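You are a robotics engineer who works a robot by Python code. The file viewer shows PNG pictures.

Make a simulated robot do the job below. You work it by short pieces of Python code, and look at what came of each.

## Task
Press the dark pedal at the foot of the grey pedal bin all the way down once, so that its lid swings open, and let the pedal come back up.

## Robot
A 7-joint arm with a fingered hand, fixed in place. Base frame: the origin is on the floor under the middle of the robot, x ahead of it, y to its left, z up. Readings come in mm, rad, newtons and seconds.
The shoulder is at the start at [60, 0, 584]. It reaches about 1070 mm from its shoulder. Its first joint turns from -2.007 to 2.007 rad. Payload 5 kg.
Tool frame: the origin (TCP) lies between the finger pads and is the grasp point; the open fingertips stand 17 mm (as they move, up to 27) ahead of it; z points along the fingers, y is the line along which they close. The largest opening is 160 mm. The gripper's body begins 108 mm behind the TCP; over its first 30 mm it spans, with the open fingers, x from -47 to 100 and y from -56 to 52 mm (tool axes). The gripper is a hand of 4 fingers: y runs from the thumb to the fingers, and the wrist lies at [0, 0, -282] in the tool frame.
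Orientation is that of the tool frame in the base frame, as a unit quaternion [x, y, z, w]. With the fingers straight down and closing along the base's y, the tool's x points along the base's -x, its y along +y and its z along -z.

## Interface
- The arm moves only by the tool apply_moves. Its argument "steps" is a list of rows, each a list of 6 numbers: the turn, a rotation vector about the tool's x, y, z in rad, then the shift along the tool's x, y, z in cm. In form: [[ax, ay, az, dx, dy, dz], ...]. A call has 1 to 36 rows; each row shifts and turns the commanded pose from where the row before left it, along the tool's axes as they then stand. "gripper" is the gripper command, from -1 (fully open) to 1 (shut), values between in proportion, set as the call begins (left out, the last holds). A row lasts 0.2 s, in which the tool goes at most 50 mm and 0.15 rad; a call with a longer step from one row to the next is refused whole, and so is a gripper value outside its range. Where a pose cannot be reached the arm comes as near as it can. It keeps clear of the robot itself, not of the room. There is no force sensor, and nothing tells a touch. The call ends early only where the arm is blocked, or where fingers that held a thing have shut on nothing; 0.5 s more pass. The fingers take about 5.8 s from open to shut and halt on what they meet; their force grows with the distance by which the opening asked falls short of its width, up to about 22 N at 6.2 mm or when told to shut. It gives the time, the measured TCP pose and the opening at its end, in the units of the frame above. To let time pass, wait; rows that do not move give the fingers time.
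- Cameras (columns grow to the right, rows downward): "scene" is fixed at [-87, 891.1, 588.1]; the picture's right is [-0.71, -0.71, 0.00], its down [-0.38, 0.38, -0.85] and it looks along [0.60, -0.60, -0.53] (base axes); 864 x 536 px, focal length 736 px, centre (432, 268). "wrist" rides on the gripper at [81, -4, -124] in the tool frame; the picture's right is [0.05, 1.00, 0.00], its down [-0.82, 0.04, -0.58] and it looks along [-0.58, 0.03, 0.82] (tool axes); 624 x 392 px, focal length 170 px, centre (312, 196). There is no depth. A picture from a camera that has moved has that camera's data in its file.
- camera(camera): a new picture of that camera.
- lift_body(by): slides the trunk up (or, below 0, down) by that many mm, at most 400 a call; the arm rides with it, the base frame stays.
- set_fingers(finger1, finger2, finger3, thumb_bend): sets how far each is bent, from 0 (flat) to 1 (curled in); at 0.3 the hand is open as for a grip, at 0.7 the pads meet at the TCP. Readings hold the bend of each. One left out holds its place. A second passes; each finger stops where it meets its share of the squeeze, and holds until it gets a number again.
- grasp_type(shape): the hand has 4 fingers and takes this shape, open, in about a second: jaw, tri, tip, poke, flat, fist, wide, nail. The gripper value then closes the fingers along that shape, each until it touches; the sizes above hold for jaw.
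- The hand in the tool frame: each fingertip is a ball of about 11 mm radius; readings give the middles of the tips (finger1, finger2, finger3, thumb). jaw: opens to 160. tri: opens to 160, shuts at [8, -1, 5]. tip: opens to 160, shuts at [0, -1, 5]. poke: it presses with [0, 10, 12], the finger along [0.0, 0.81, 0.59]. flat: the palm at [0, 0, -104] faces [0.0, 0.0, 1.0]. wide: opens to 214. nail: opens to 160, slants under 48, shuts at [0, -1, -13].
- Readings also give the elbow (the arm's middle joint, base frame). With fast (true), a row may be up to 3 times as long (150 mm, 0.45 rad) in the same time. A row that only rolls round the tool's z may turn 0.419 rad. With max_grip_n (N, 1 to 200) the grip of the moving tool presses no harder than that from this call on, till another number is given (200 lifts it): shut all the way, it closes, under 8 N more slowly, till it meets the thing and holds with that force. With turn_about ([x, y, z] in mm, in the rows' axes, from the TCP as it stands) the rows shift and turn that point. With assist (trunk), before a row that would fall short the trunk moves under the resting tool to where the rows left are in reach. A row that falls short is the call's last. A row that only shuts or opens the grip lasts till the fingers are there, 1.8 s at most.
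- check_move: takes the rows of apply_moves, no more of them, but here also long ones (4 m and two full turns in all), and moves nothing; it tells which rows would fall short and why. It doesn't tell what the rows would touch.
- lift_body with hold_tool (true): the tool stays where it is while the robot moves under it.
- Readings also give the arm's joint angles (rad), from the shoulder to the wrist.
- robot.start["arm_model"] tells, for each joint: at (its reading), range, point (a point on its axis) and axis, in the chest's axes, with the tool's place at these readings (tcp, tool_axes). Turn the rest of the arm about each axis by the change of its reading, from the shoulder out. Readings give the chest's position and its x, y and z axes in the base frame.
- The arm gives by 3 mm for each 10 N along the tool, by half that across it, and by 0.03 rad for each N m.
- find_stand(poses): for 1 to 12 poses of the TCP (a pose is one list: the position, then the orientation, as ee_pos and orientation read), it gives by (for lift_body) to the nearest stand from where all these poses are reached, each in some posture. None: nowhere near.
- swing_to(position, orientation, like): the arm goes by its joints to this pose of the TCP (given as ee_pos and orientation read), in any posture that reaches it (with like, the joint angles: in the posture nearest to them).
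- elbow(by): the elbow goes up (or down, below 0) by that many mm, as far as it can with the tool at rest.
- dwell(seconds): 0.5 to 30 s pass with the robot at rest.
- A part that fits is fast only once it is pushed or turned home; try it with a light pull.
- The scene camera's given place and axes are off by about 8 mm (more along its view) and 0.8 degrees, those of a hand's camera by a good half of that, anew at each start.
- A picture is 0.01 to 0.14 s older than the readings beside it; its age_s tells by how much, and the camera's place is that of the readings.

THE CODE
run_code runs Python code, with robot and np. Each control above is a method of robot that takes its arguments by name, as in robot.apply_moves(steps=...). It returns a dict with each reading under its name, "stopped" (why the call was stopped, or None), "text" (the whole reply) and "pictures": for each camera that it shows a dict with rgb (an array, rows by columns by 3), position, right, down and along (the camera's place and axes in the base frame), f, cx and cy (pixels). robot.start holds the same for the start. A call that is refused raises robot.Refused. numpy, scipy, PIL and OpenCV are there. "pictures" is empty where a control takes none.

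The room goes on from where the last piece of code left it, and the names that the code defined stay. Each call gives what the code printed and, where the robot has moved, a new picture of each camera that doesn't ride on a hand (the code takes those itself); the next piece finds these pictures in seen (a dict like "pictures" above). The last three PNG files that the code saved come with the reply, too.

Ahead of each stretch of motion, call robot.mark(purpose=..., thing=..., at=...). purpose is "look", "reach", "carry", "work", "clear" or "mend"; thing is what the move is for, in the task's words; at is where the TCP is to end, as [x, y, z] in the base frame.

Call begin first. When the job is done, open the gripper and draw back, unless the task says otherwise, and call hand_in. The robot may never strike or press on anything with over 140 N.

Request:
begin()

```text
The code runs in /workdir/runs/start0.
t: 0.0
ee_pos: [92.6, 480.5, 282.0]
orientation: [0.0, 1.0, 0.0, 0.0]
grip_width: 160.1
shape: jaw
bend: [0.3, 0.3, 0.3, 0.3]
fingertips: [[29.8, 90.1, 7.3], [-0.2, 89.6, 6.7], [-30.3, 90.3, 7.3], [0.2, -92.3, 3.8]]
joint angles: [-1.457, 0.59, 0.054, 2.019, -0.216, 0.618, -0.176]
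elbow: [88.8, 249.0, 879.6]
trunk travel left (down, up): [-193.0, 797.0]
chest position: [0.4, -0.3, 584.2]
chest axes: [[1.0, 0.0004, 0.0], [-0.0004, 1.0, -0.0003], [0.0, 0.0003, 1.0]]
at 0 s; pictures: scene
```

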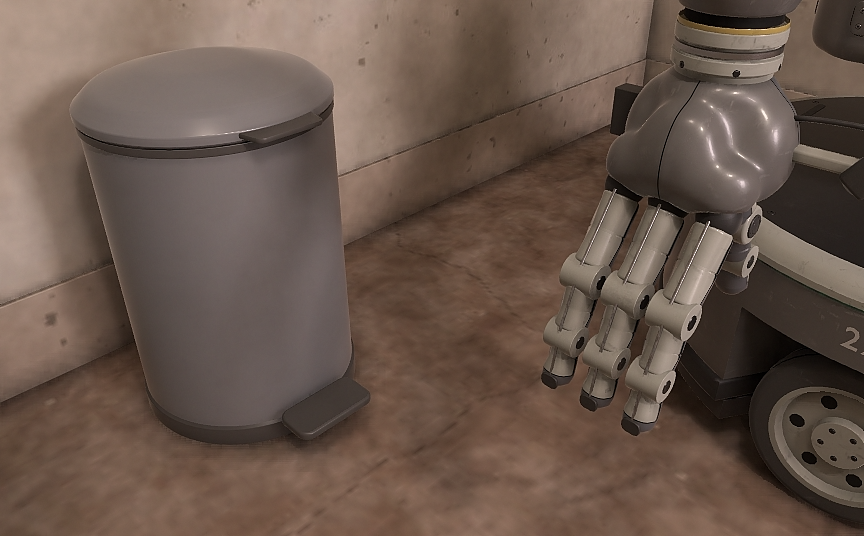

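```python
from PIL import Image
import json
print({k:v for k,v in robot.start.items() if k not in('pictures',)})
s=robot.camera(camera='scene'); w=robot.camera(camera='wrist')
S=s['pictures']['scene']; W=w['pictures']['wrist']
for P in (S,W): print({k:v for k,v in P.items() if k!='rgb'})
Image.fromarray(W['rgb']).resize((1248,784),Image.LANCZOS).save('w.png')
Image.fromarray(S['rgb'][330:470,230:410]).resize((1260,980),Image.BICUBIC).save('s.png')
Image.fromarray(S['rgb'][20:470,40:410]).resize((1110,1350),Image.BICUBIC).save('s2.png')
```

```text
{'stopped': None, 'text': 't: 0.0\nee_pos: [92.6, 480.5, 282.0]\norientation: [0.0, 1.0, 0.0, 0.0]\ngrip_width: 160.1\nshape: jaw\nbend: [0.3, 0.3, 0.3, 0.3]\nfingertips: [[29.8, 90.1, 7.3], [-0.2, 89.6, 6.7], [-30.3, 90.3, 7.3], [0.2, -92.3, 3.8]]\njoint angles: [-1.457, 0.59, 0.054, 2.019, -0.216, 0.618, -0.176]\nelbow: [88.8, 249.0, 879.6]\ntrunk travel left (down, up): [-193.0, 797.0]\nchest position: [0.4, -0.3, 584.2]\nchest axes: [[1.0, 0.0004, 0.0], [-0.0004, 1.0, -0.0003], [0.0, 0.0003, 1.0]]', 't': 0.0, 'ee_pos': [92.6, 480.5, 282.0], 'orientation': [0.0, 1.0, 0.0, 0.0], 'grip_width': 160.1, 'shape': 'jaw', 'bend': [0.3, 0.3, 0.3, 0.3], 'fingertips': [[29.8, 90.1, 7.3], [-0.2, 89.6, 6.7], [-30.3, 90.3, 7.3], [0.2, -92.3, 3.8]], 'joint angles': [-1.457, 0.59, 0.054, 2.019, -0.216, 0.618, -0.176], 'elbow': [88.8, 249.0, 879.6], 'trunk travel left (down, up)': [-193.0, 797.0], 'chest position': [0.4, -0.3, 584.2], 'chest axes': [[1.0, 0.0004, 0.0], [-0.0004, 1.0, -0.0003], [0.0, 0.0003, 1.0]], 'arm_model': {'at': [-1.45683, 0.59062, 0.05376, 2.01987, -0.21712, 0.61732, -0.17715], 'range': [[-1.95477, 1.95477], [-0.31416, 2.70526], [-2.56563, 2.56563], [0.03491, 2.56563], [-2.86234, 2.86234], [-2.86234, 2.86234], [-3.00197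, 3.00197]], 'point': [[60.0, -0.1, -99.9], [60.0, -0.2, 0.1], [67.3, 64.0, 96.5], [86.1, 246.6, 299.5], [90.3, 344.5, 211.2], [92.8, 480.2, -19.1], [92.8, 480.3, -89.1]], 'axis': [[0.0, 0.0003, -1.0], [-0.9935, 0.1137, 0.0], [0.0633, 0.5531, 0.8307], [-0.9972, 0.0693, 0.0299], [0.0094, 0.5079, -0.8614], [-0.8524, 0.1524, -0.5002], [0.0001, 0.0004, -1.0]], 'slides': [False, False, False, False, False, False, False], 'tcp': [92.8, 480.4, -300.8], 'tool_axes': [[-1.0, -0.0005, -0.0001], [-0.0005, 1.0, 0.0004], [0.0001, 0.0004, -1.0]]}}
{'position': array([-87. , 891.1, 588.1]), 'right': array([-0.7073, -0.7069,  0.    ]), 'down': array([-0.3772,  0.3774, -0.8458]), 'along': array([ 0.5979, -0.5982, -0.5335]), 'f': 736.3, 'cx': 432.0, 'cy': 268.0, 'age_s': 0.083}
{'position': array([ 13. , 475.4, 406. ]), 'right': array([-5.210e-02,  9.986e-01,  4.000e-04]), 'down': array([0.8151, 0.0424, 0.5777]), 'along': array([ 0.5769,  0.0304, -0.8162]), 'f': 170.4, 'cx': 312.0, 'cy': 196.0, 'age_s': 0.041}
at 0 s; pictures: w.png, s.png, s2.png
```

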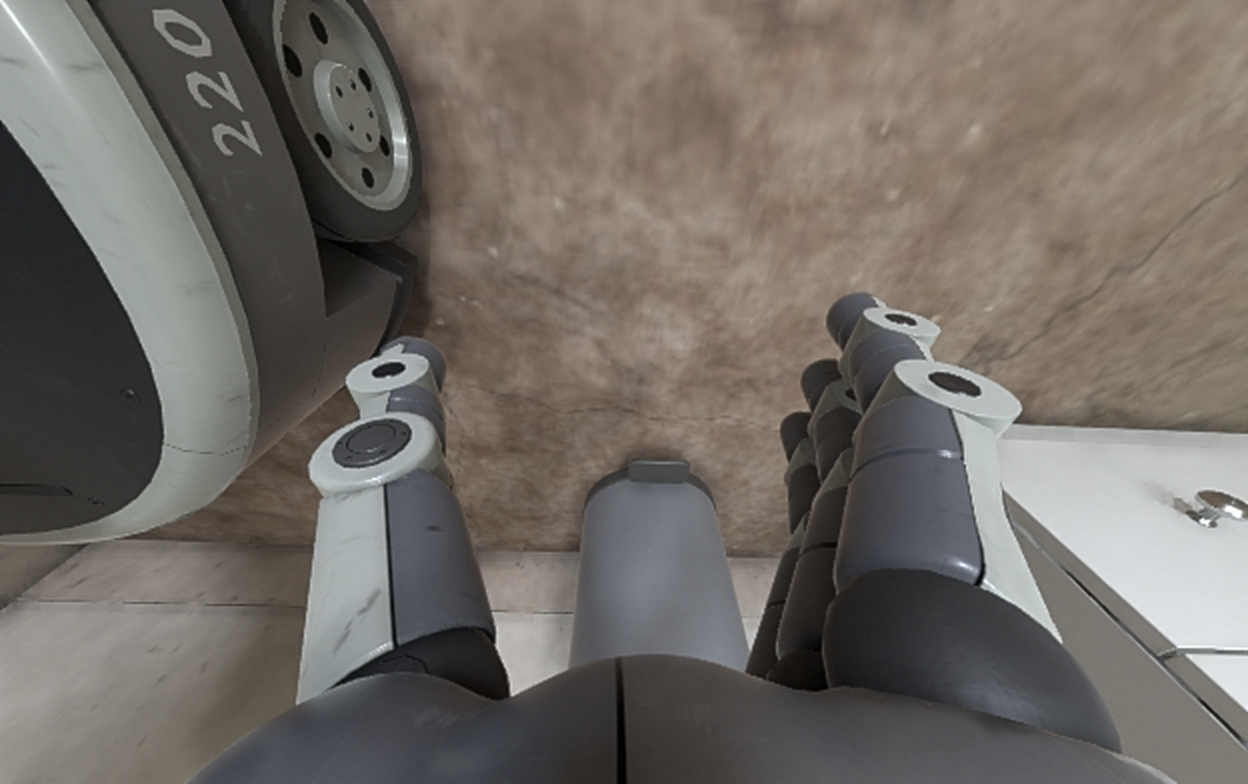

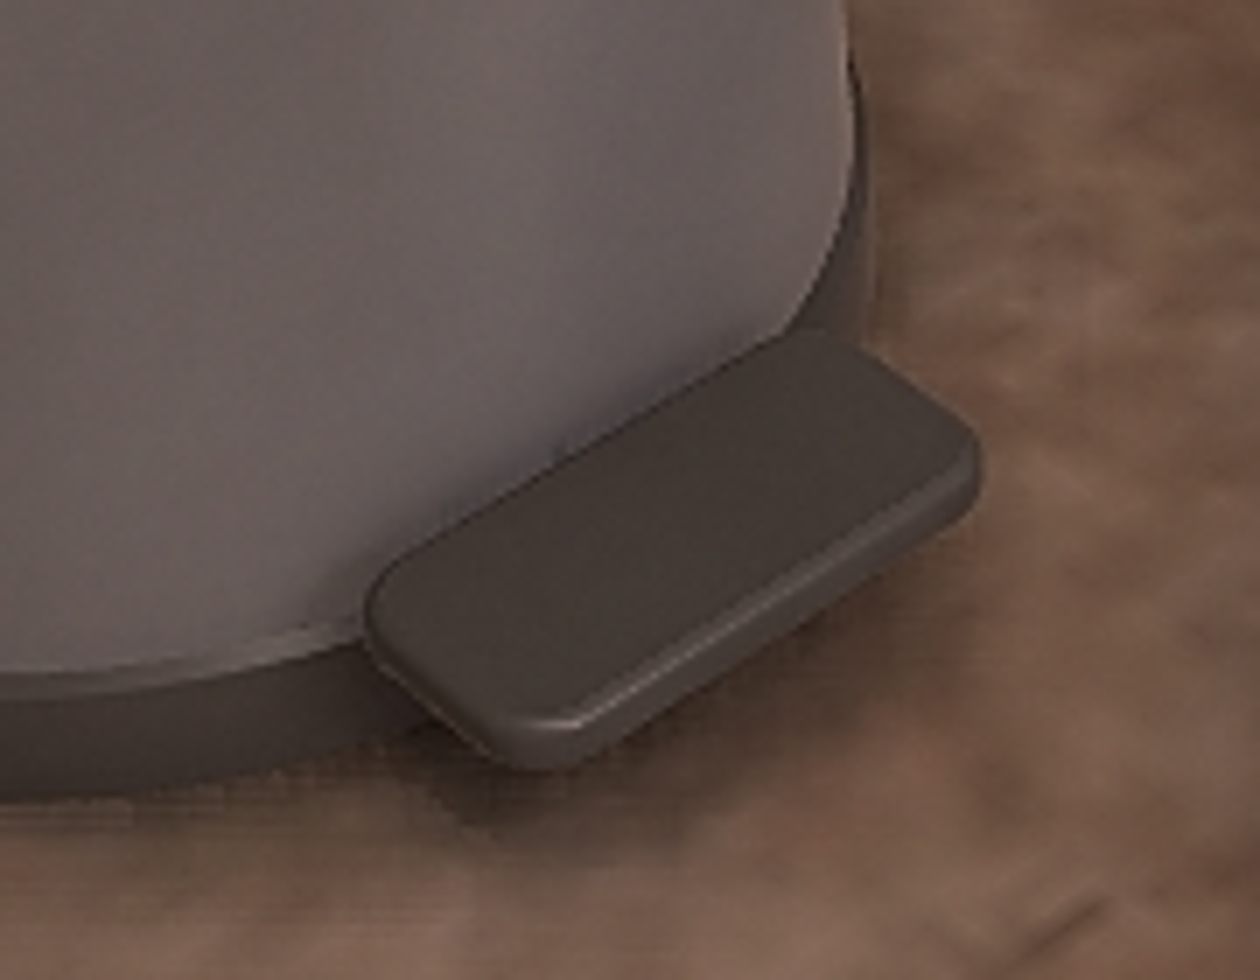

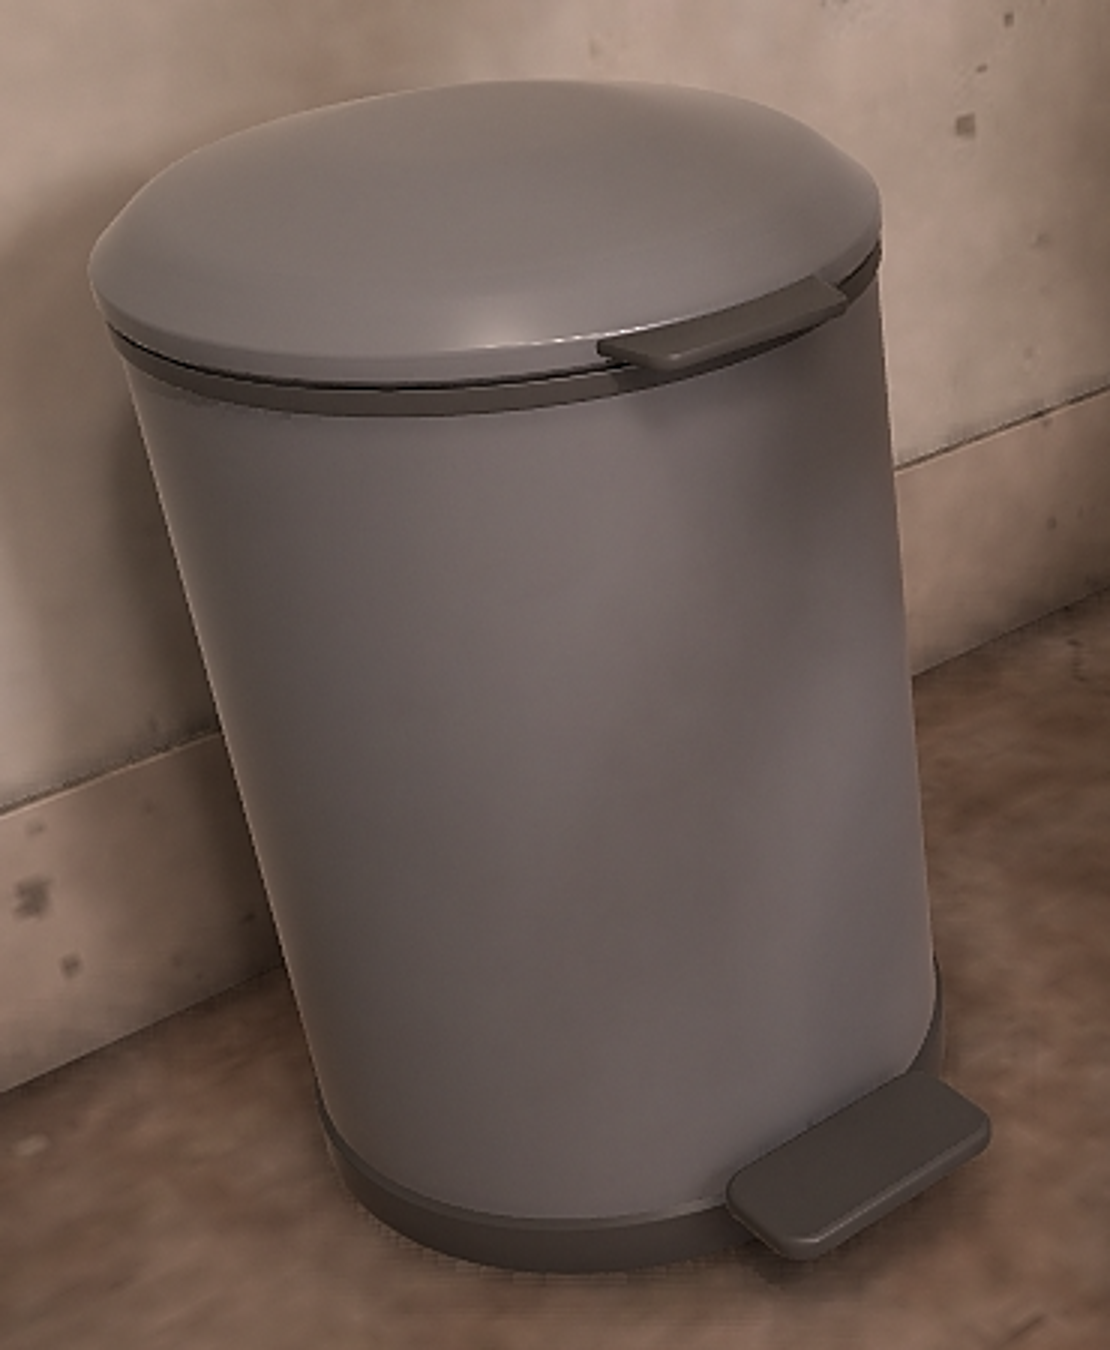

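```python
def ray(P,u,v):
    d=P['along']+P['right']*(u-P['cx'])/P['f']+P['down']*(v-P['cy'])/P['f']
    return np.array(P['position'],float),d/np.linalg.norm(d)
def onz(P,u,v,z):
    o,d=ray(P,u,v); return o+d*(z-o[2])/d[2]
def proj(P,p):
    q=np.asarray(p,float)-P['position']; z=q@P['along']
    return np.array([P['cx']+P['f']*(q@P['right'])/z,P['cy']+P['f']*(q@P['down'])/z]).T
def tri(rs):
    A=np.zeros((3,3));b=np.zeros(3)
    for o,d in rs:
        M=np.eye(3)-np.outer(d,d);A+=M;b+=M@o
    p=np.linalg.solve(A,b)
    return p,[np.linalg.norm(np.cross(p-o,d)) for o,d in rs]
Image.fromarray(W['rgb'][215:275,280:370]).resize((1260,840),Image.BICUBIC).save('w.png')
base=[(340,1180),(380,1222),(450,1255),(520,1270),(600,1272),(680,1262),(740,1243),(944,1040)]
pts=np.array([onz(S,40+u/3,20+v/3,0) for u,v in base]);print(pts.round())
def circ(pts):
    A=np.c_[2*pts[:,:2],np.ones(len(pts))];c=np.linalg.lstsq(A,(pts[:,:2]**2).sum(1),rcond=None)[0]
    return c[:2],np.sqrt(c[2]+c[0]**2+c[1]**2)
print(circ(pts))
for z in (25,35,45,55):
    print(z,[onz(S,230+u/7,330+v/7,z).round() for u,v in [(335,595),(820,312),(1010,440),(530,750)]])
# fingertip check
for t in robot.start['fingertips']:
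    p=np.array(robot.start['ee_pos'])+np.array([-t[0],t[1],-t[2]])
    print(p,proj(S,p),proj(W,p)*2)
```

```text
[[577. 676.   0.]
 [546. 676.   0.]
 [512. 666.   0.]
 [488. 652.   0.]
 [466. 632.   0.]
 [450. 609.   0.]
 [442. 588.   0.]
 [478. 461.   0.]]
(array([561.39420995, 552.767024  ]), np.float64(124.16520940197924))
25 [array([451., 591.,  25.]), array([449., 494.,  25.]), array([403., 493.,  25.]), array([402., 589.,  25.])]
35 [array([441., 596.,  35.]), array([440., 501.,  35.]), array([395., 500.,  35.]), array([394., 595.,  35.])]
45 [array([432., 601.,  45.]), array([430., 508.,  45.]), array([386., 507.,  45.]), array([385., 600.,  45.])]
55 [array([422., 607.,  55.]), array([421., 516.,  55.]), array([377., 514.,  55.]), array([376., 605.,  55.])]
[ 62.8 570.6 274.7] [630.00690091 411.83693148] [850.93590334 315.33073297]
[ 92.8 570.1 275.3] [589.46089441 387.34836619] [821.9130688  377.88302454]
[122.9 570.8 274.7] [550.52187087 366.84939127] [799.81030233 426.91611736]
[ 92.4 388.2 278.2] [725.54223036 273.9698075 ] [413.08007926 362.39912755]
at 0 s; pictures: w.png
```

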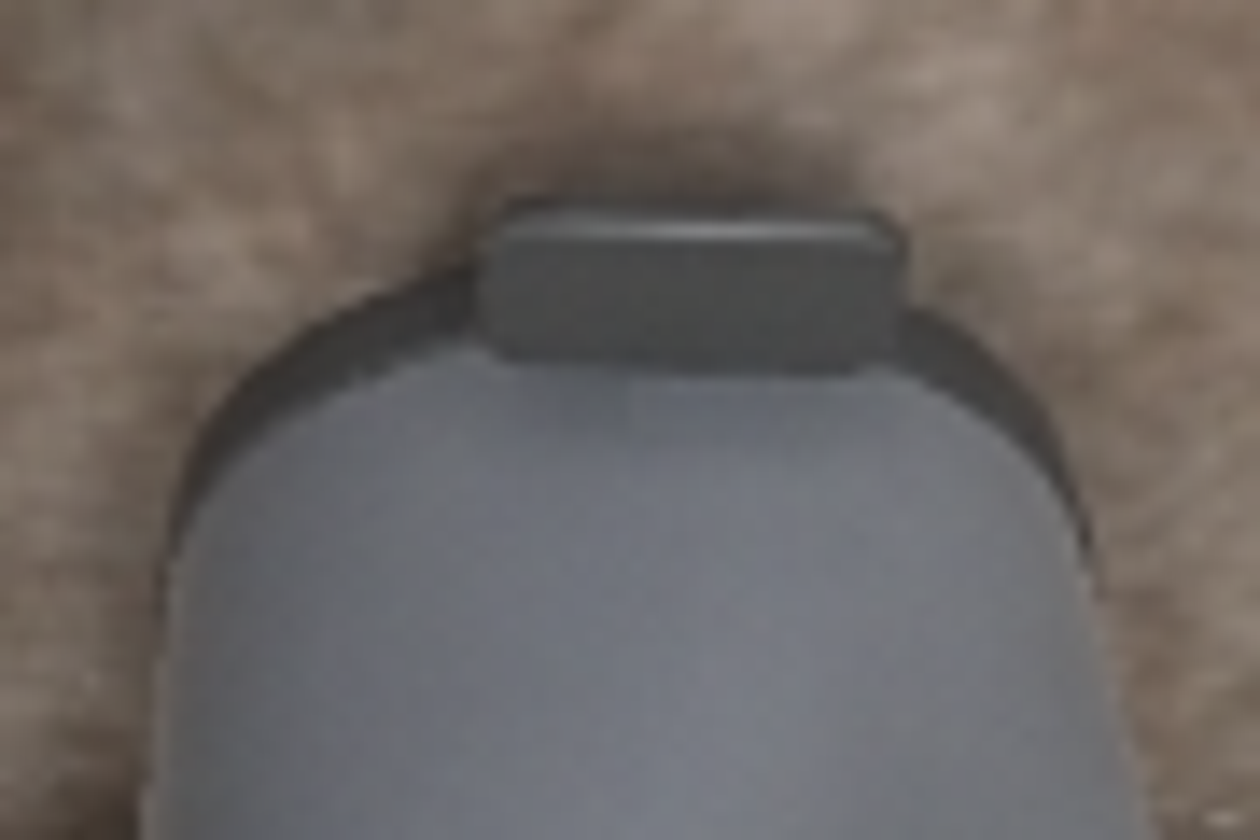

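```python
sc=[(335,595),(820,312),(1010,440),(530,750)]
wc=[(895,378),(478,358),(483,222),(910,236)]
for (u,v),(a,b) in zip(sc,wc):
    print(tri([ray(S,230+u/7,330+v/7),ray(W,280+a/14,215+b/14)]))
for z in (25,35,45):
    print(z,[onz(W,280+a/14,215+b/14,z).round() for a,b in wc])
pw=np.array([onz(W,280+a/14,215+b/14,0) for a,b in [(175,500),(230,395),(320,325),(440,268),(930,305),(1010,365),(1070,465)]]);print(pw.round(),circ(pw))
# lid rim
for z in (360,380,400,420):
    p=np.array([onz(S,40+u/3,20+v/3,z) for u,v in [(108,325),(180,362),(300,385),(420,387),(580,370),(850,278),(878,245)]])
    print(z,circ(p),[onz(S,40+u/3,20+v/3,z).round() for u,v in [(670,365),(848,305)]])
im=Image.fromarray(S['rgb'][240:450,520:780]).resize((1300,1050),Image.BICUBIC)
from PIL import ImageDraw
d=ImageDraw.Draw(im)
for t in robot.start['fingertips']:
    p=np.array(robot.start['ee_pos'])+np.array([-t[0],t[1],-t[2]])
    u,v=(proj(S,p)-[520,240])*5; r=5*11*S['f']/((p-S['position'])@S['along'])
    d.ellipse([u-r,v-r,u+r,v+r],outline='red')
im.save('s.png')
```

```text
(array([435.55514213, 599.78299423,  46.50931999]), [np.float64(3.983176572604988), np.float64(3.983176572604919)])
(array([436.1542768 , 505.29240452,  44.46617374]), [np.float64(3.926857340875257), np.float64(3.926857340875322)])
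(array([391.85014223, 503.70744418,  44.36991237]), [np.float64(4.180450000715599), np.float64(4.180450000715445)])
(array([392.30194681, 596.61010074,  43.23472813]), [np.float64(4.3913980119347595), np.float64(4.391398011934878)])
25 [array([467., 608.,  25.]), array([465., 506.,  25.]), array([418., 505.,  25.]), array([418., 603.,  25.])]
35 [array([455., 604.,  35.]), array([453., 506.,  35.]), array([408., 504.,  35.]), array([407., 600.,  35.])]
45 [array([443., 601.,  45.]), array([442., 505.,  45.]), array([397., 503.,  45.]), array([397., 596.,  45.])]
[[557. 430.   0.]
 [513. 445.   0.]
 [484. 468.   0.]
 [462. 497.   0.]
 [469. 621.   0.]
 [491. 645.   0.]
 [530. 668.   0.]] (array([572.5843913, 552.8526092]), np.float64(123.39291586831104))
360 (array([519.03682741, 575.47037222]), np.float64(116.0062306225511)) [array([397., 597., 360.]), array([399., 536., 360.])]
380 (array([465.89900826, 603.14504366]), np.float64(105.83470667404956)) [array([355., 623., 380.]), array([356., 567., 380.])]
400 (array([412.76118911, 630.8197151 ]), np.float64(95.66318272622732)) [array([312., 648., 400.]), array([313., 599., 400.])]
420 (array([359.62336996, 658.49438654]), np.float64(85.49165877958592)) [array([270., 674., 420.]), array([271., 630., 420.])]
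at 0 s; pictures: s.png
```

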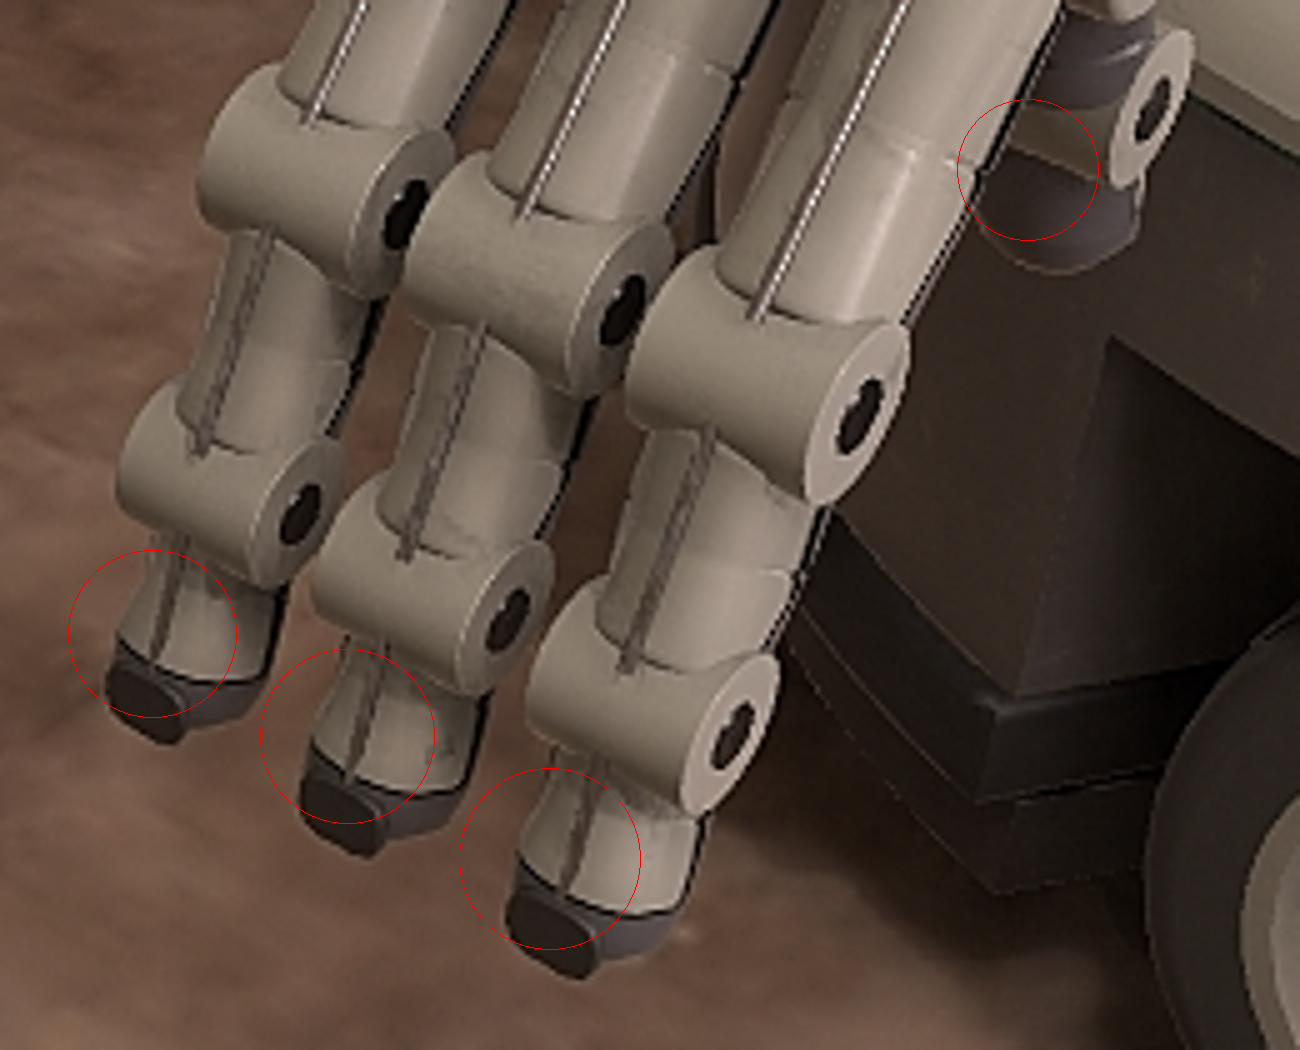

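```python
robot.mark(purpose="reach",thing="dark pedal of the grey pedal bin",at=[410,550,85])
r=robot.grasp_type(shape='poke');print(r['text'])
W1=robot.camera(camera='wrist')['pictures']['wrist']
Image.fromarray(W1['rgb']).resize((1248,784),Image.LANCZOS).save('w.png')
```

```text
t: 1.6
ee_pos: [92.8, 480.5, 282.2]
orientation: [0.0, 1.0, 0.0, 0.0]
grip_width: 0.0
shape: poke
bend: [0.81, 0.79, 0.81, 0.93]
fingertips: [[29.3, 12.2, -37.6], [-0.8, 16.3, -36.1], [-29.5, 11.7, -37.8], [0.2, 2.9, 2.2]]
joint angles: [-1.457, 0.59, 0.054, 2.019, -0.216, 0.616, -0.176]
elbow: [88.8, 249.0, 879.6]
trunk travel left (down, up): [-193.0, 797.0]
chest position: [0.4, -0.3, 584.2]
chest axes: [[1.0, 0.0, 0.0], [0.0, 1.0, -0.0003], [0.0, 0.0003, 1.0]]
at 2 s; pictures: scene, w.png
```

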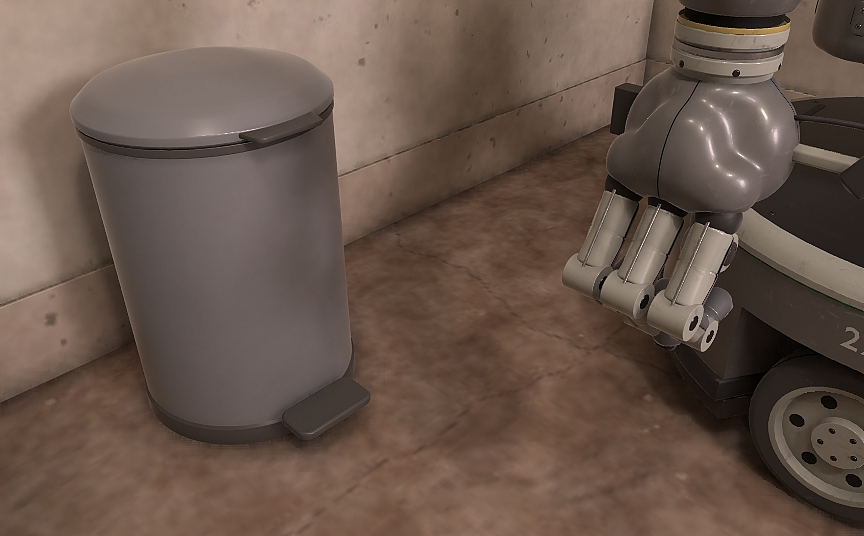

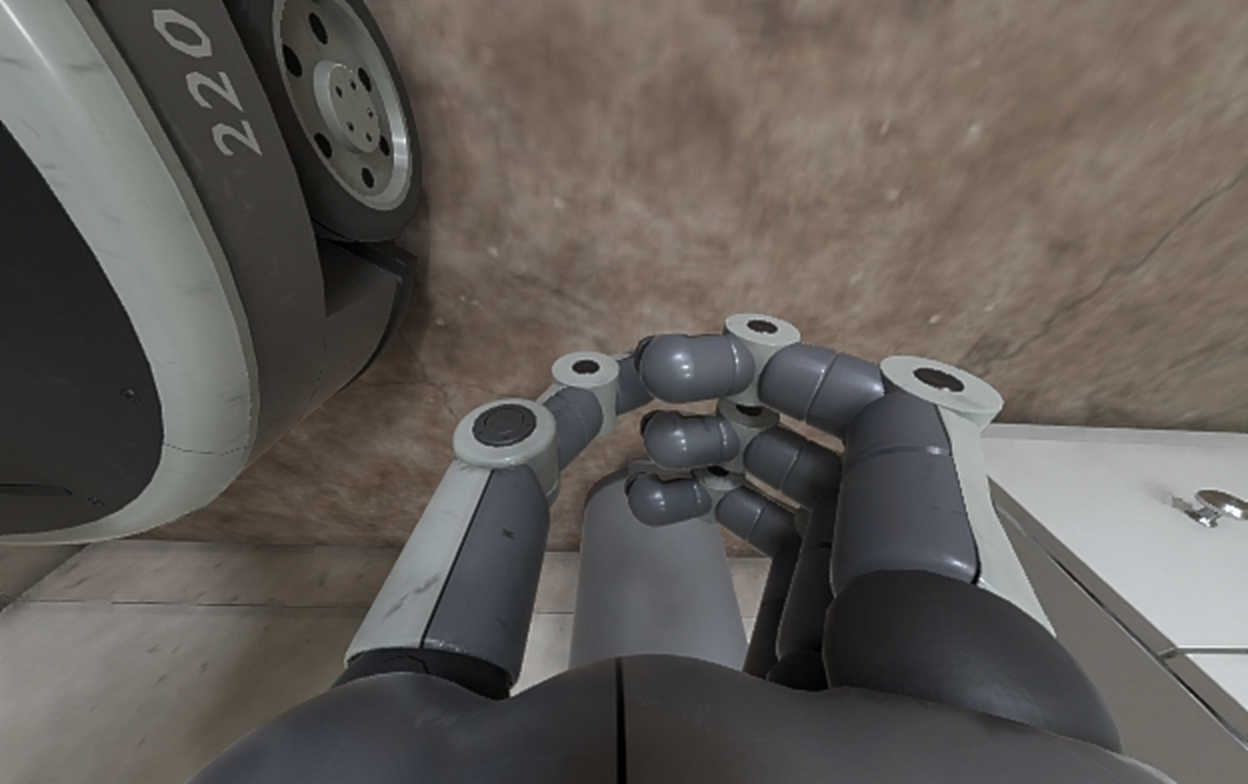

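```python
from scipy.spatial.transform import Rotation as Rot, Slerp
R0=Rot.from_quat(r['orientation']);p0=np.array(r['ee_pos'])
def tool_pt(u,v,x):
    o,d=ray(W1,u/2,v/2);o=R0.inv().apply(o-p0);d=R0.inv().apply(d)
    return (o+d*(x-o[0])/d[0]).round(1)
print('f1 dip',tool_pt(762,327,44),'edges',tool_pt(725,327,44),tool_pt(799,333,44))
print('f1 pip',tool_pt(938,379,45),tool_pt(882,365,45),tool_pt(1002,400,45))
print('th ip',tool_pt(585,367,15),tool_pt(552,370,15),tool_pt(618,368,15))
print('th mp',tool_pt(503,425,17),tool_pt(453,435,17),tool_pt(555,425,17))
def Rt(th):
    s,c=np.sin(th),np.cos(th)
    return Rot.from_matrix(np.array([[0,-1,0],[-c,0,-s],[s,0,-c]]).T)
def rows(poses,p,R):
    out=[]
    for q,Q in poses:
        out.append([*(R.inv()*Q).as_rotvec(),*(R.inv().apply(q-p)/10)]);p,R=q,Q
    return [[float(x) for x in o] for o in out]
R1=Rt(np.radians(30));print(R1.as_quat())
pa=np.array([400,552,85.])
N=14
sl=Slerp([0,1],Rot.concatenate([R0,R1]))
ts=[(1-np.cos(np.pi*(i+1)/N))/2*0.6+0.4*(i+1)/N for i in range(N)]
poses=[(p0+(pa-p0)*t,sl(min(t,1))) for t in ts]
st=rows(poses+[(np.array([412,552,20.]),R1)],p0,R0)
print(np.round(st,2))
print(robot.check_move(steps=st)['text'])
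print(robot.find_stand(poses=[[*pa,*R1.as_quat()],[412,552,20,*R1.as_quat()]]))
```

```text
f1 dip [ 44.   33.  -41.4] edges [ 44.   22.9 -42.6] [ 44.   41.7 -44.1]
f1 pip [ 45.   61.  -65.7] [ 45.   52.3 -60.8] [ 45.   68.3 -72.4]
th ip [ 15.  -15.8 -17.8] [ 15.  -27.2 -20.8] [ 15.   -3.8 -17.5]
th mp [ 17.  -34.8 -53.3] [ 17.  -46.4 -57.9] [ 17.  -20.9 -52.4]
[ 0.6830127 -0.6830127  0.1830127 -0.1830127]
[[ 0.01 -0.01 -0.06 -1.11  0.26  0.71]
 [ 0.02 -0.02 -0.08 -1.56  0.29  1.02]
 [ 0.03 -0.03 -0.1  -1.98  0.24  1.33]
 [ 0.03 -0.03 -0.12 -2.31  0.1   1.63]
 [ 0.04 -0.04 -0.13 -2.54 -0.13  1.91]
 [ 0.04 -0.04 -0.14 -2.62 -0.42  2.16]
 [ 0.04 -0.04 -0.15 -2.55 -0.72  2.36]
 [ 0.04 -0.04 -0.15 -2.33 -0.98  2.48]
 [ 0.04 -0.04 -0.14 -2.   -1.16  2.52]
 [ 0.04 -0.04 -0.13 -1.61 -1.23  2.45]
 [ 0.03 -0.03 -0.12 -1.2  -1.19  2.27]
 [ 0.03 -0.03 -0.1  -0.83 -1.05  1.98]
 [ 0.02 -0.02 -0.08 -0.53 -0.85  1.6 ]
 [ 0.01 -0.01 -0.06 -0.31 -0.61  1.16]
 [ 0.   -0.   -0.    0.    2.21  6.23]]
every row is in reach
fingertips at the last pose, as now bent (base frame): [[383.0, 522.0, 47.0], [380.0, 552.0, 43.0], [383.0, 582.0, 47.0], [410.0, 552.0, 17.0]]
{'stopped': None, 'text': 'by: -100.0', 'by': -100.0, 'pictures': {}}
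at 2 s; pictures: scene
```

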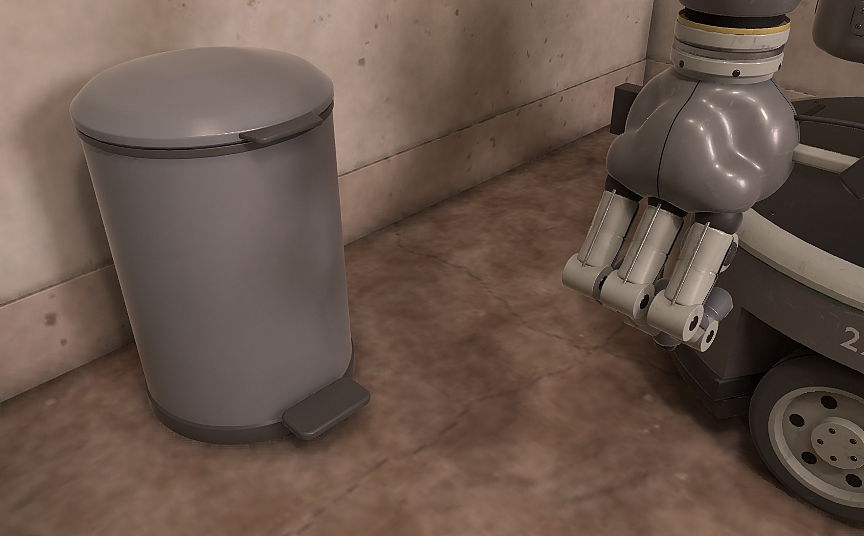

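```python
R1=Rt(np.radians(28))
pa=np.array([410,552,78.])
N=15
sl=Slerp([0,1],Rot.concatenate([R0,R1]))
ts=[(1-np.cos(np.pi*(i+1)/N))/2*0.6+0.4*(i+1)/N for i in range(N)]
poses=[(p0+(pa-p0)*t,sl(min(t,1))) for t in ts]
st=rows(poses,p0,R0)
print(max(np.linalg.norm(x[:3]) for x in st))
robot.mark(purpose="reach",thing="dark pedal of the grey pedal bin",at=pa.tolist())
r=robot.apply_moves(steps=st);print(r['text'])
def look():
    global S1,W1
    W1=robot.camera(camera='wrist')['pictures']['wrist'];S1=robot.camera(camera='scene')['pictures']['scene']
    Image.fromarray(W1['rgb']).resize((1560,980),Image.LANCZOS).save('w.png')
    Image.fromarray(S1['rgb'][290:470,230:450]).resize((1320,1080),Image.BICUBIC).save('s.png')
look()
```

```text
0.14563794005372194
t: 5.2
ee_pos: [409.0, 552.8, 78.5]
orientation: [-0.686, 0.686, -0.172, 0.171]
grip_width: 0.0
shape: poke
bend: [0.81, 0.8, 0.81, 0.35]
fingertips: [[29.9, 13.7, -38.8], [-0.7, 14.8, -38.9], [-30.4, 13.7, -38.7], [0.9, 0.1, 4.6]]
joint angles: [-1.285, 1.276, -0.126, 1.407, -1.012, 0.525, -1.218]
elbow: [172.7, 366.4, 657.7]
joints allow a turn about the tool's z of: [5.585, -1.92]
trunk travel left (down, up): [-193.0, 797.0]
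chest position: [0.4, -0.3, 584.2]
chest axes: [[1.0, 0.0, 0.0], [0.0, 1.0, -0.0003], [0.0, 0.0003, 1.0]]
at 5 s; pictures: scene, w.png, s.png
```

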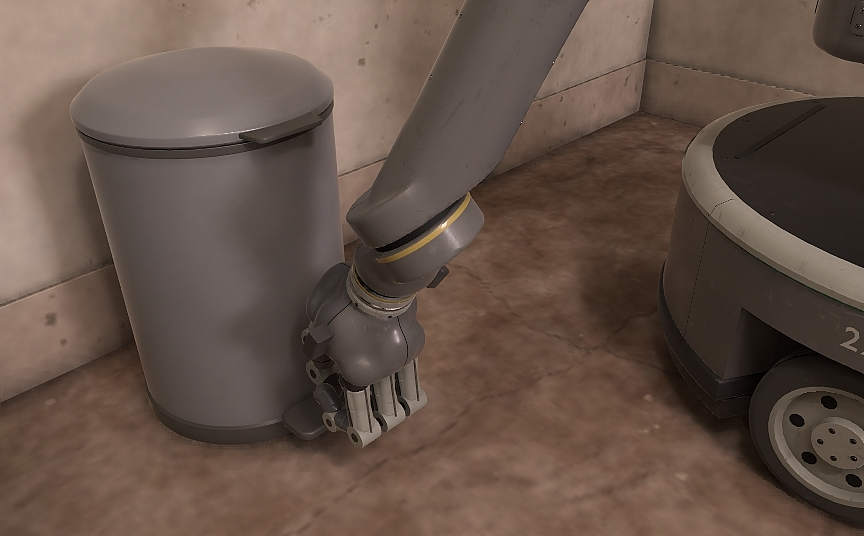

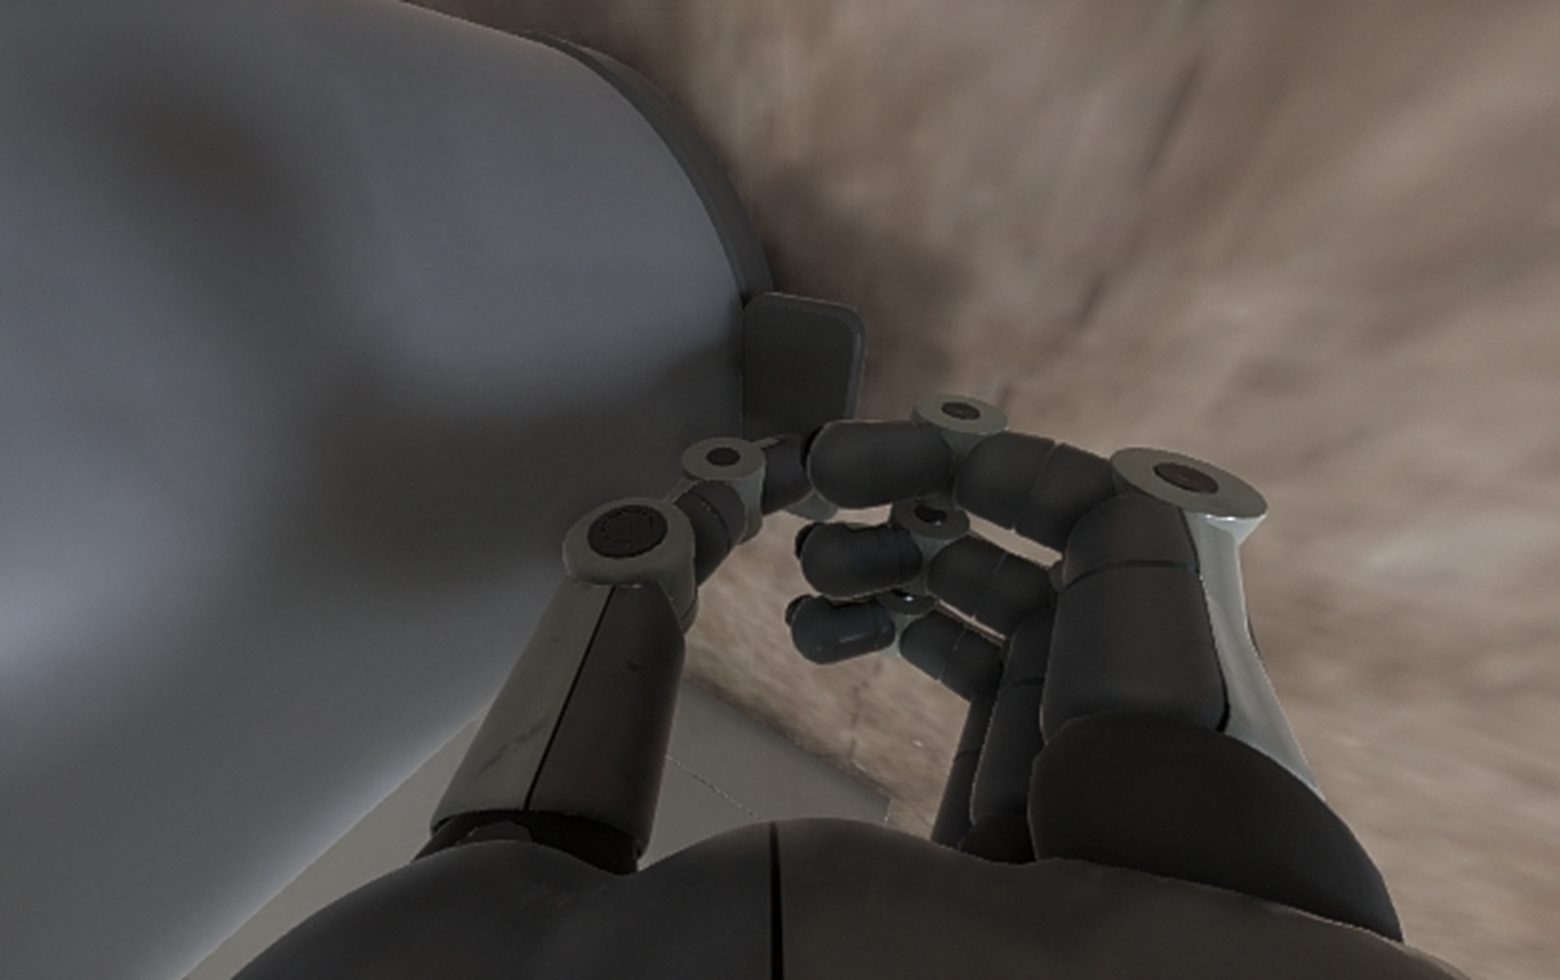

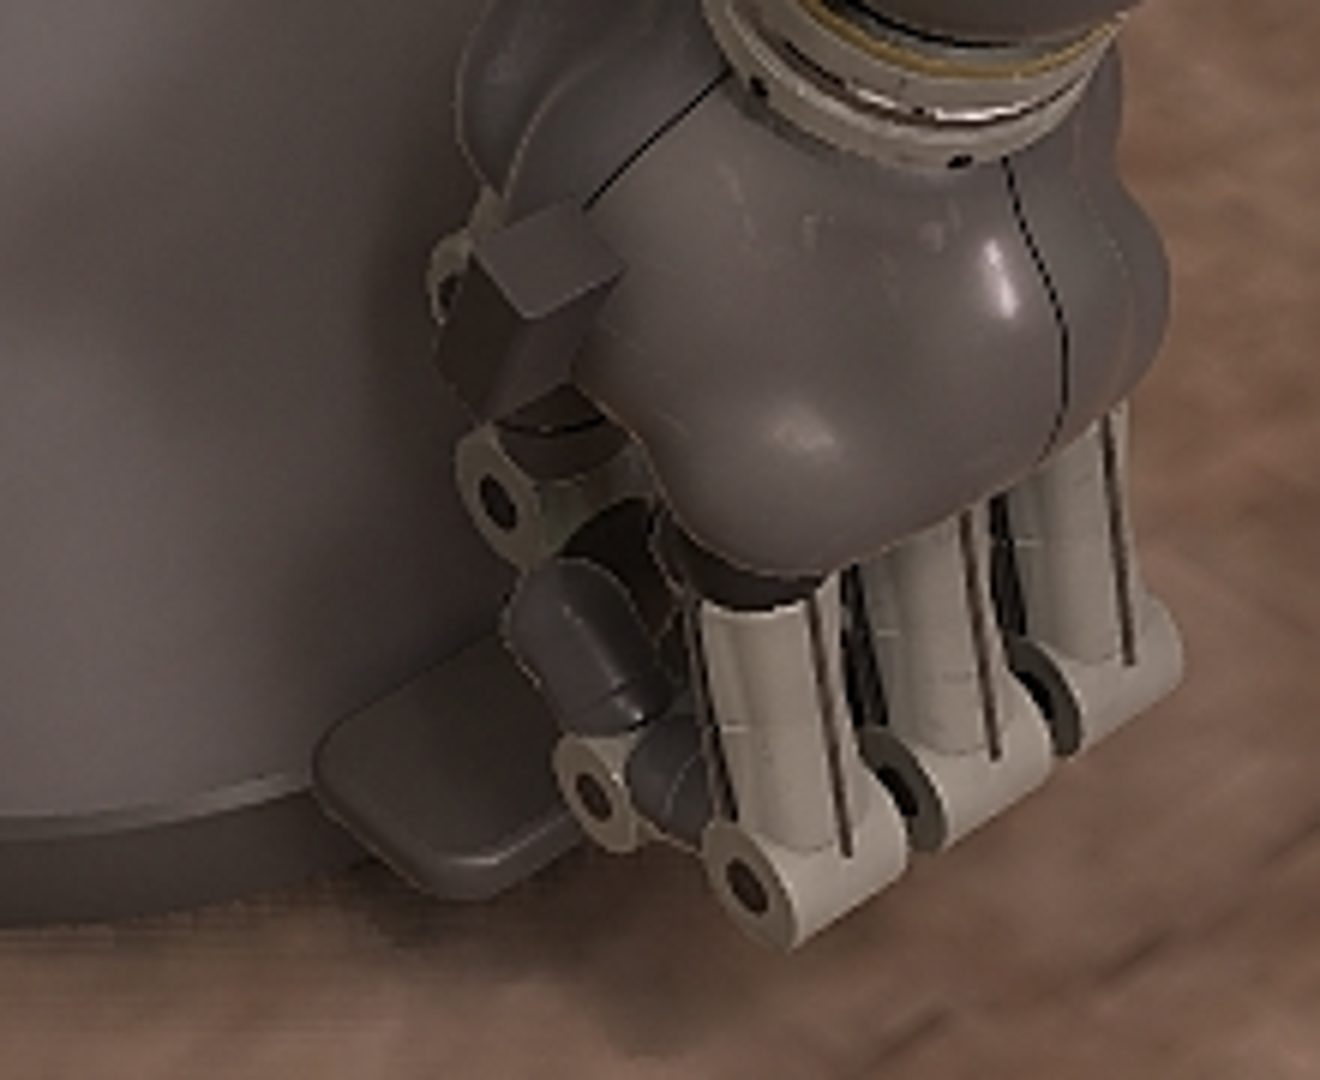

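```python
Wh=W1;Sh=S1
print(Wh['position'])
for (u,v),(a,b),(c,d_) in zip([sc[1],sc[2]],[wc[1],wc[2]],[(743,298),(860,314)]):
    print('w+w',tri([ray(W,280+a/14,215+b/14),ray(Wh,c/2.5,d_/2.5)]))
    print('s+w',tri([ray(S,230+u/7-7,330+v/7-3),ray(Wh,c/2.5,d_/2.5)]))
for z in (38,42,46):
    print(z,[onz(Wh,c/2.5,d_/2.5,z).round() for c,d_ in [(743,298),(860,314),(846,415),(743,430),(815,518)]])
print([onz(Wh,c/2.5,d_/2.5,0).round() for c,d_ in [(600,52),(660,92),(720,160),(772,275)]])
a=Wh['rgb'][100:230,260:400].astype(float)
Image.fromarray((255*(a/255)**0.55).astype('uint8')).resize((1120,1040),Image.BICUBIC).save('w.png')
```

```text
[356.2 470.6 188.9]
w+w (array([450.99591566, 505.78586791,  37.26203223]), [np.float64(0.45317641457512825), np.float64(0.45317641457521146)])
s+w (array([449.16481995, 505.47347494,  37.66921647]), [np.float64(1.5872428607295184), np.float64(1.5872428607294737)])
w+w (array([402.4367952 , 503.83235983,  40.20547003]), [np.float64(0.2884116276804449), np.float64(0.2884116276805851)])
s+w (array([402.5082876 , 504.1918376 ,  37.60368565]), [np.float64(0.9026954639659684), np.float64(0.9026954639659556)])
38 [array([451., 506.,  38.]), array([403., 505.,  38.]), array([403., 543.,  38.]), array([451., 563.,  38.]), array([410., 598.,  38.])]
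42 [array([448., 505.,  42.]), array([402., 504.,  42.]), array([401., 541.,  42.]), array([448., 561.,  42.]), array([409., 595.,  42.])]
46 [array([446., 504.,  46.]), array([401., 503.,  46.]), array([400., 539.,  46.]), array([446., 558.,  46.]), array([407., 592.,  46.])]
[array([547., 427.,   0.]), array([516., 441.,   0.]), array([486., 462.,   0.]), array([459., 503.,   0.])]
at 5 s; pictures: w.png
```

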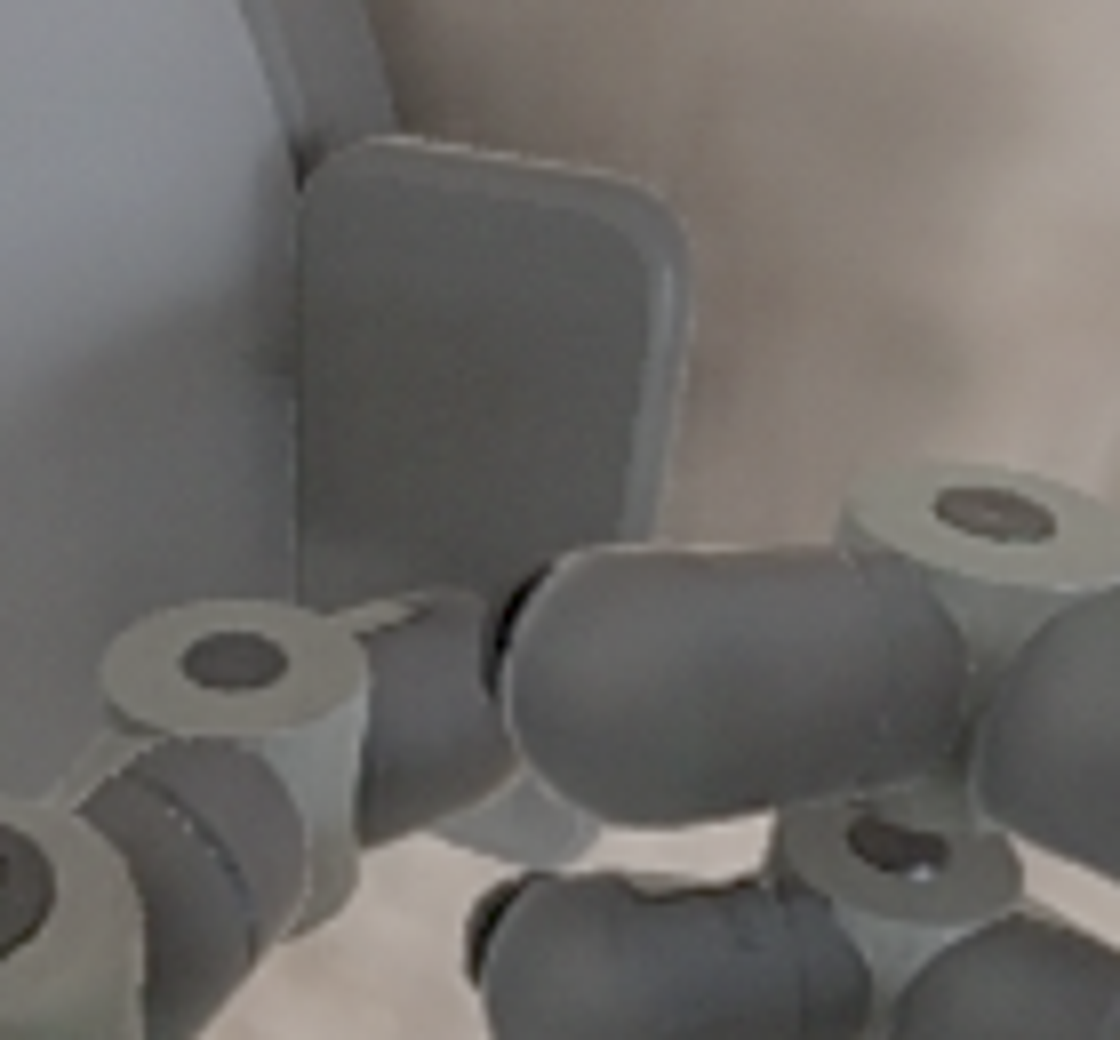

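```python
cur=pa.copy()
def go(pts):
    global cur,r
    st=rows([(np.array(p,float),R1) for p in pts],cur,R1)
    r=robot.apply_moves(steps=st);cur=np.array(pts[-1],float);print(r['stopped']);print(r['text'])
robot.mark(purpose="work",thing="dark pedal of the grey pedal bin",at=[418,552,32])
go([[413,552,73],[416,552,66],[418,552,59],[418,552,55],[418,552,51],[418,552,47],[418,552,44],[418,552,41],[418,552,38]])
look()
```

```text
None
t: 7.5
ee_pos: [417.4, 552.5, 42.7]
orientation: [-0.685, 0.687, -0.172, 0.172]
grip_width: 0.0
shape: poke
bend: [0.81, 0.8, 0.81, 0.34]
fingertips: [[29.9, 13.7, -38.8], [-0.7, 14.8, -38.9], [-30.4, 13.7, -38.7], [-0.8, 0.2, 5.7]]
joint angles: [-1.274, 1.365, -0.129, 1.323, -1.016, 0.517, -1.21]
elbow: [177.5, 370.6, 624.3]
joints allow a turn about the tool's z of: [5.585, -1.92]
trunk travel left (down, up): [-193.0, 797.0]
chest position: [0.2, -0.6, 584.1]
chest axes: [[1.0, 0.0002, 0.0004], [-0.0002, 1.0, 0.0002], [-0.0004, -0.0002, 1.0]]
at 8 s; pictures: scene, w.png, s.png
```

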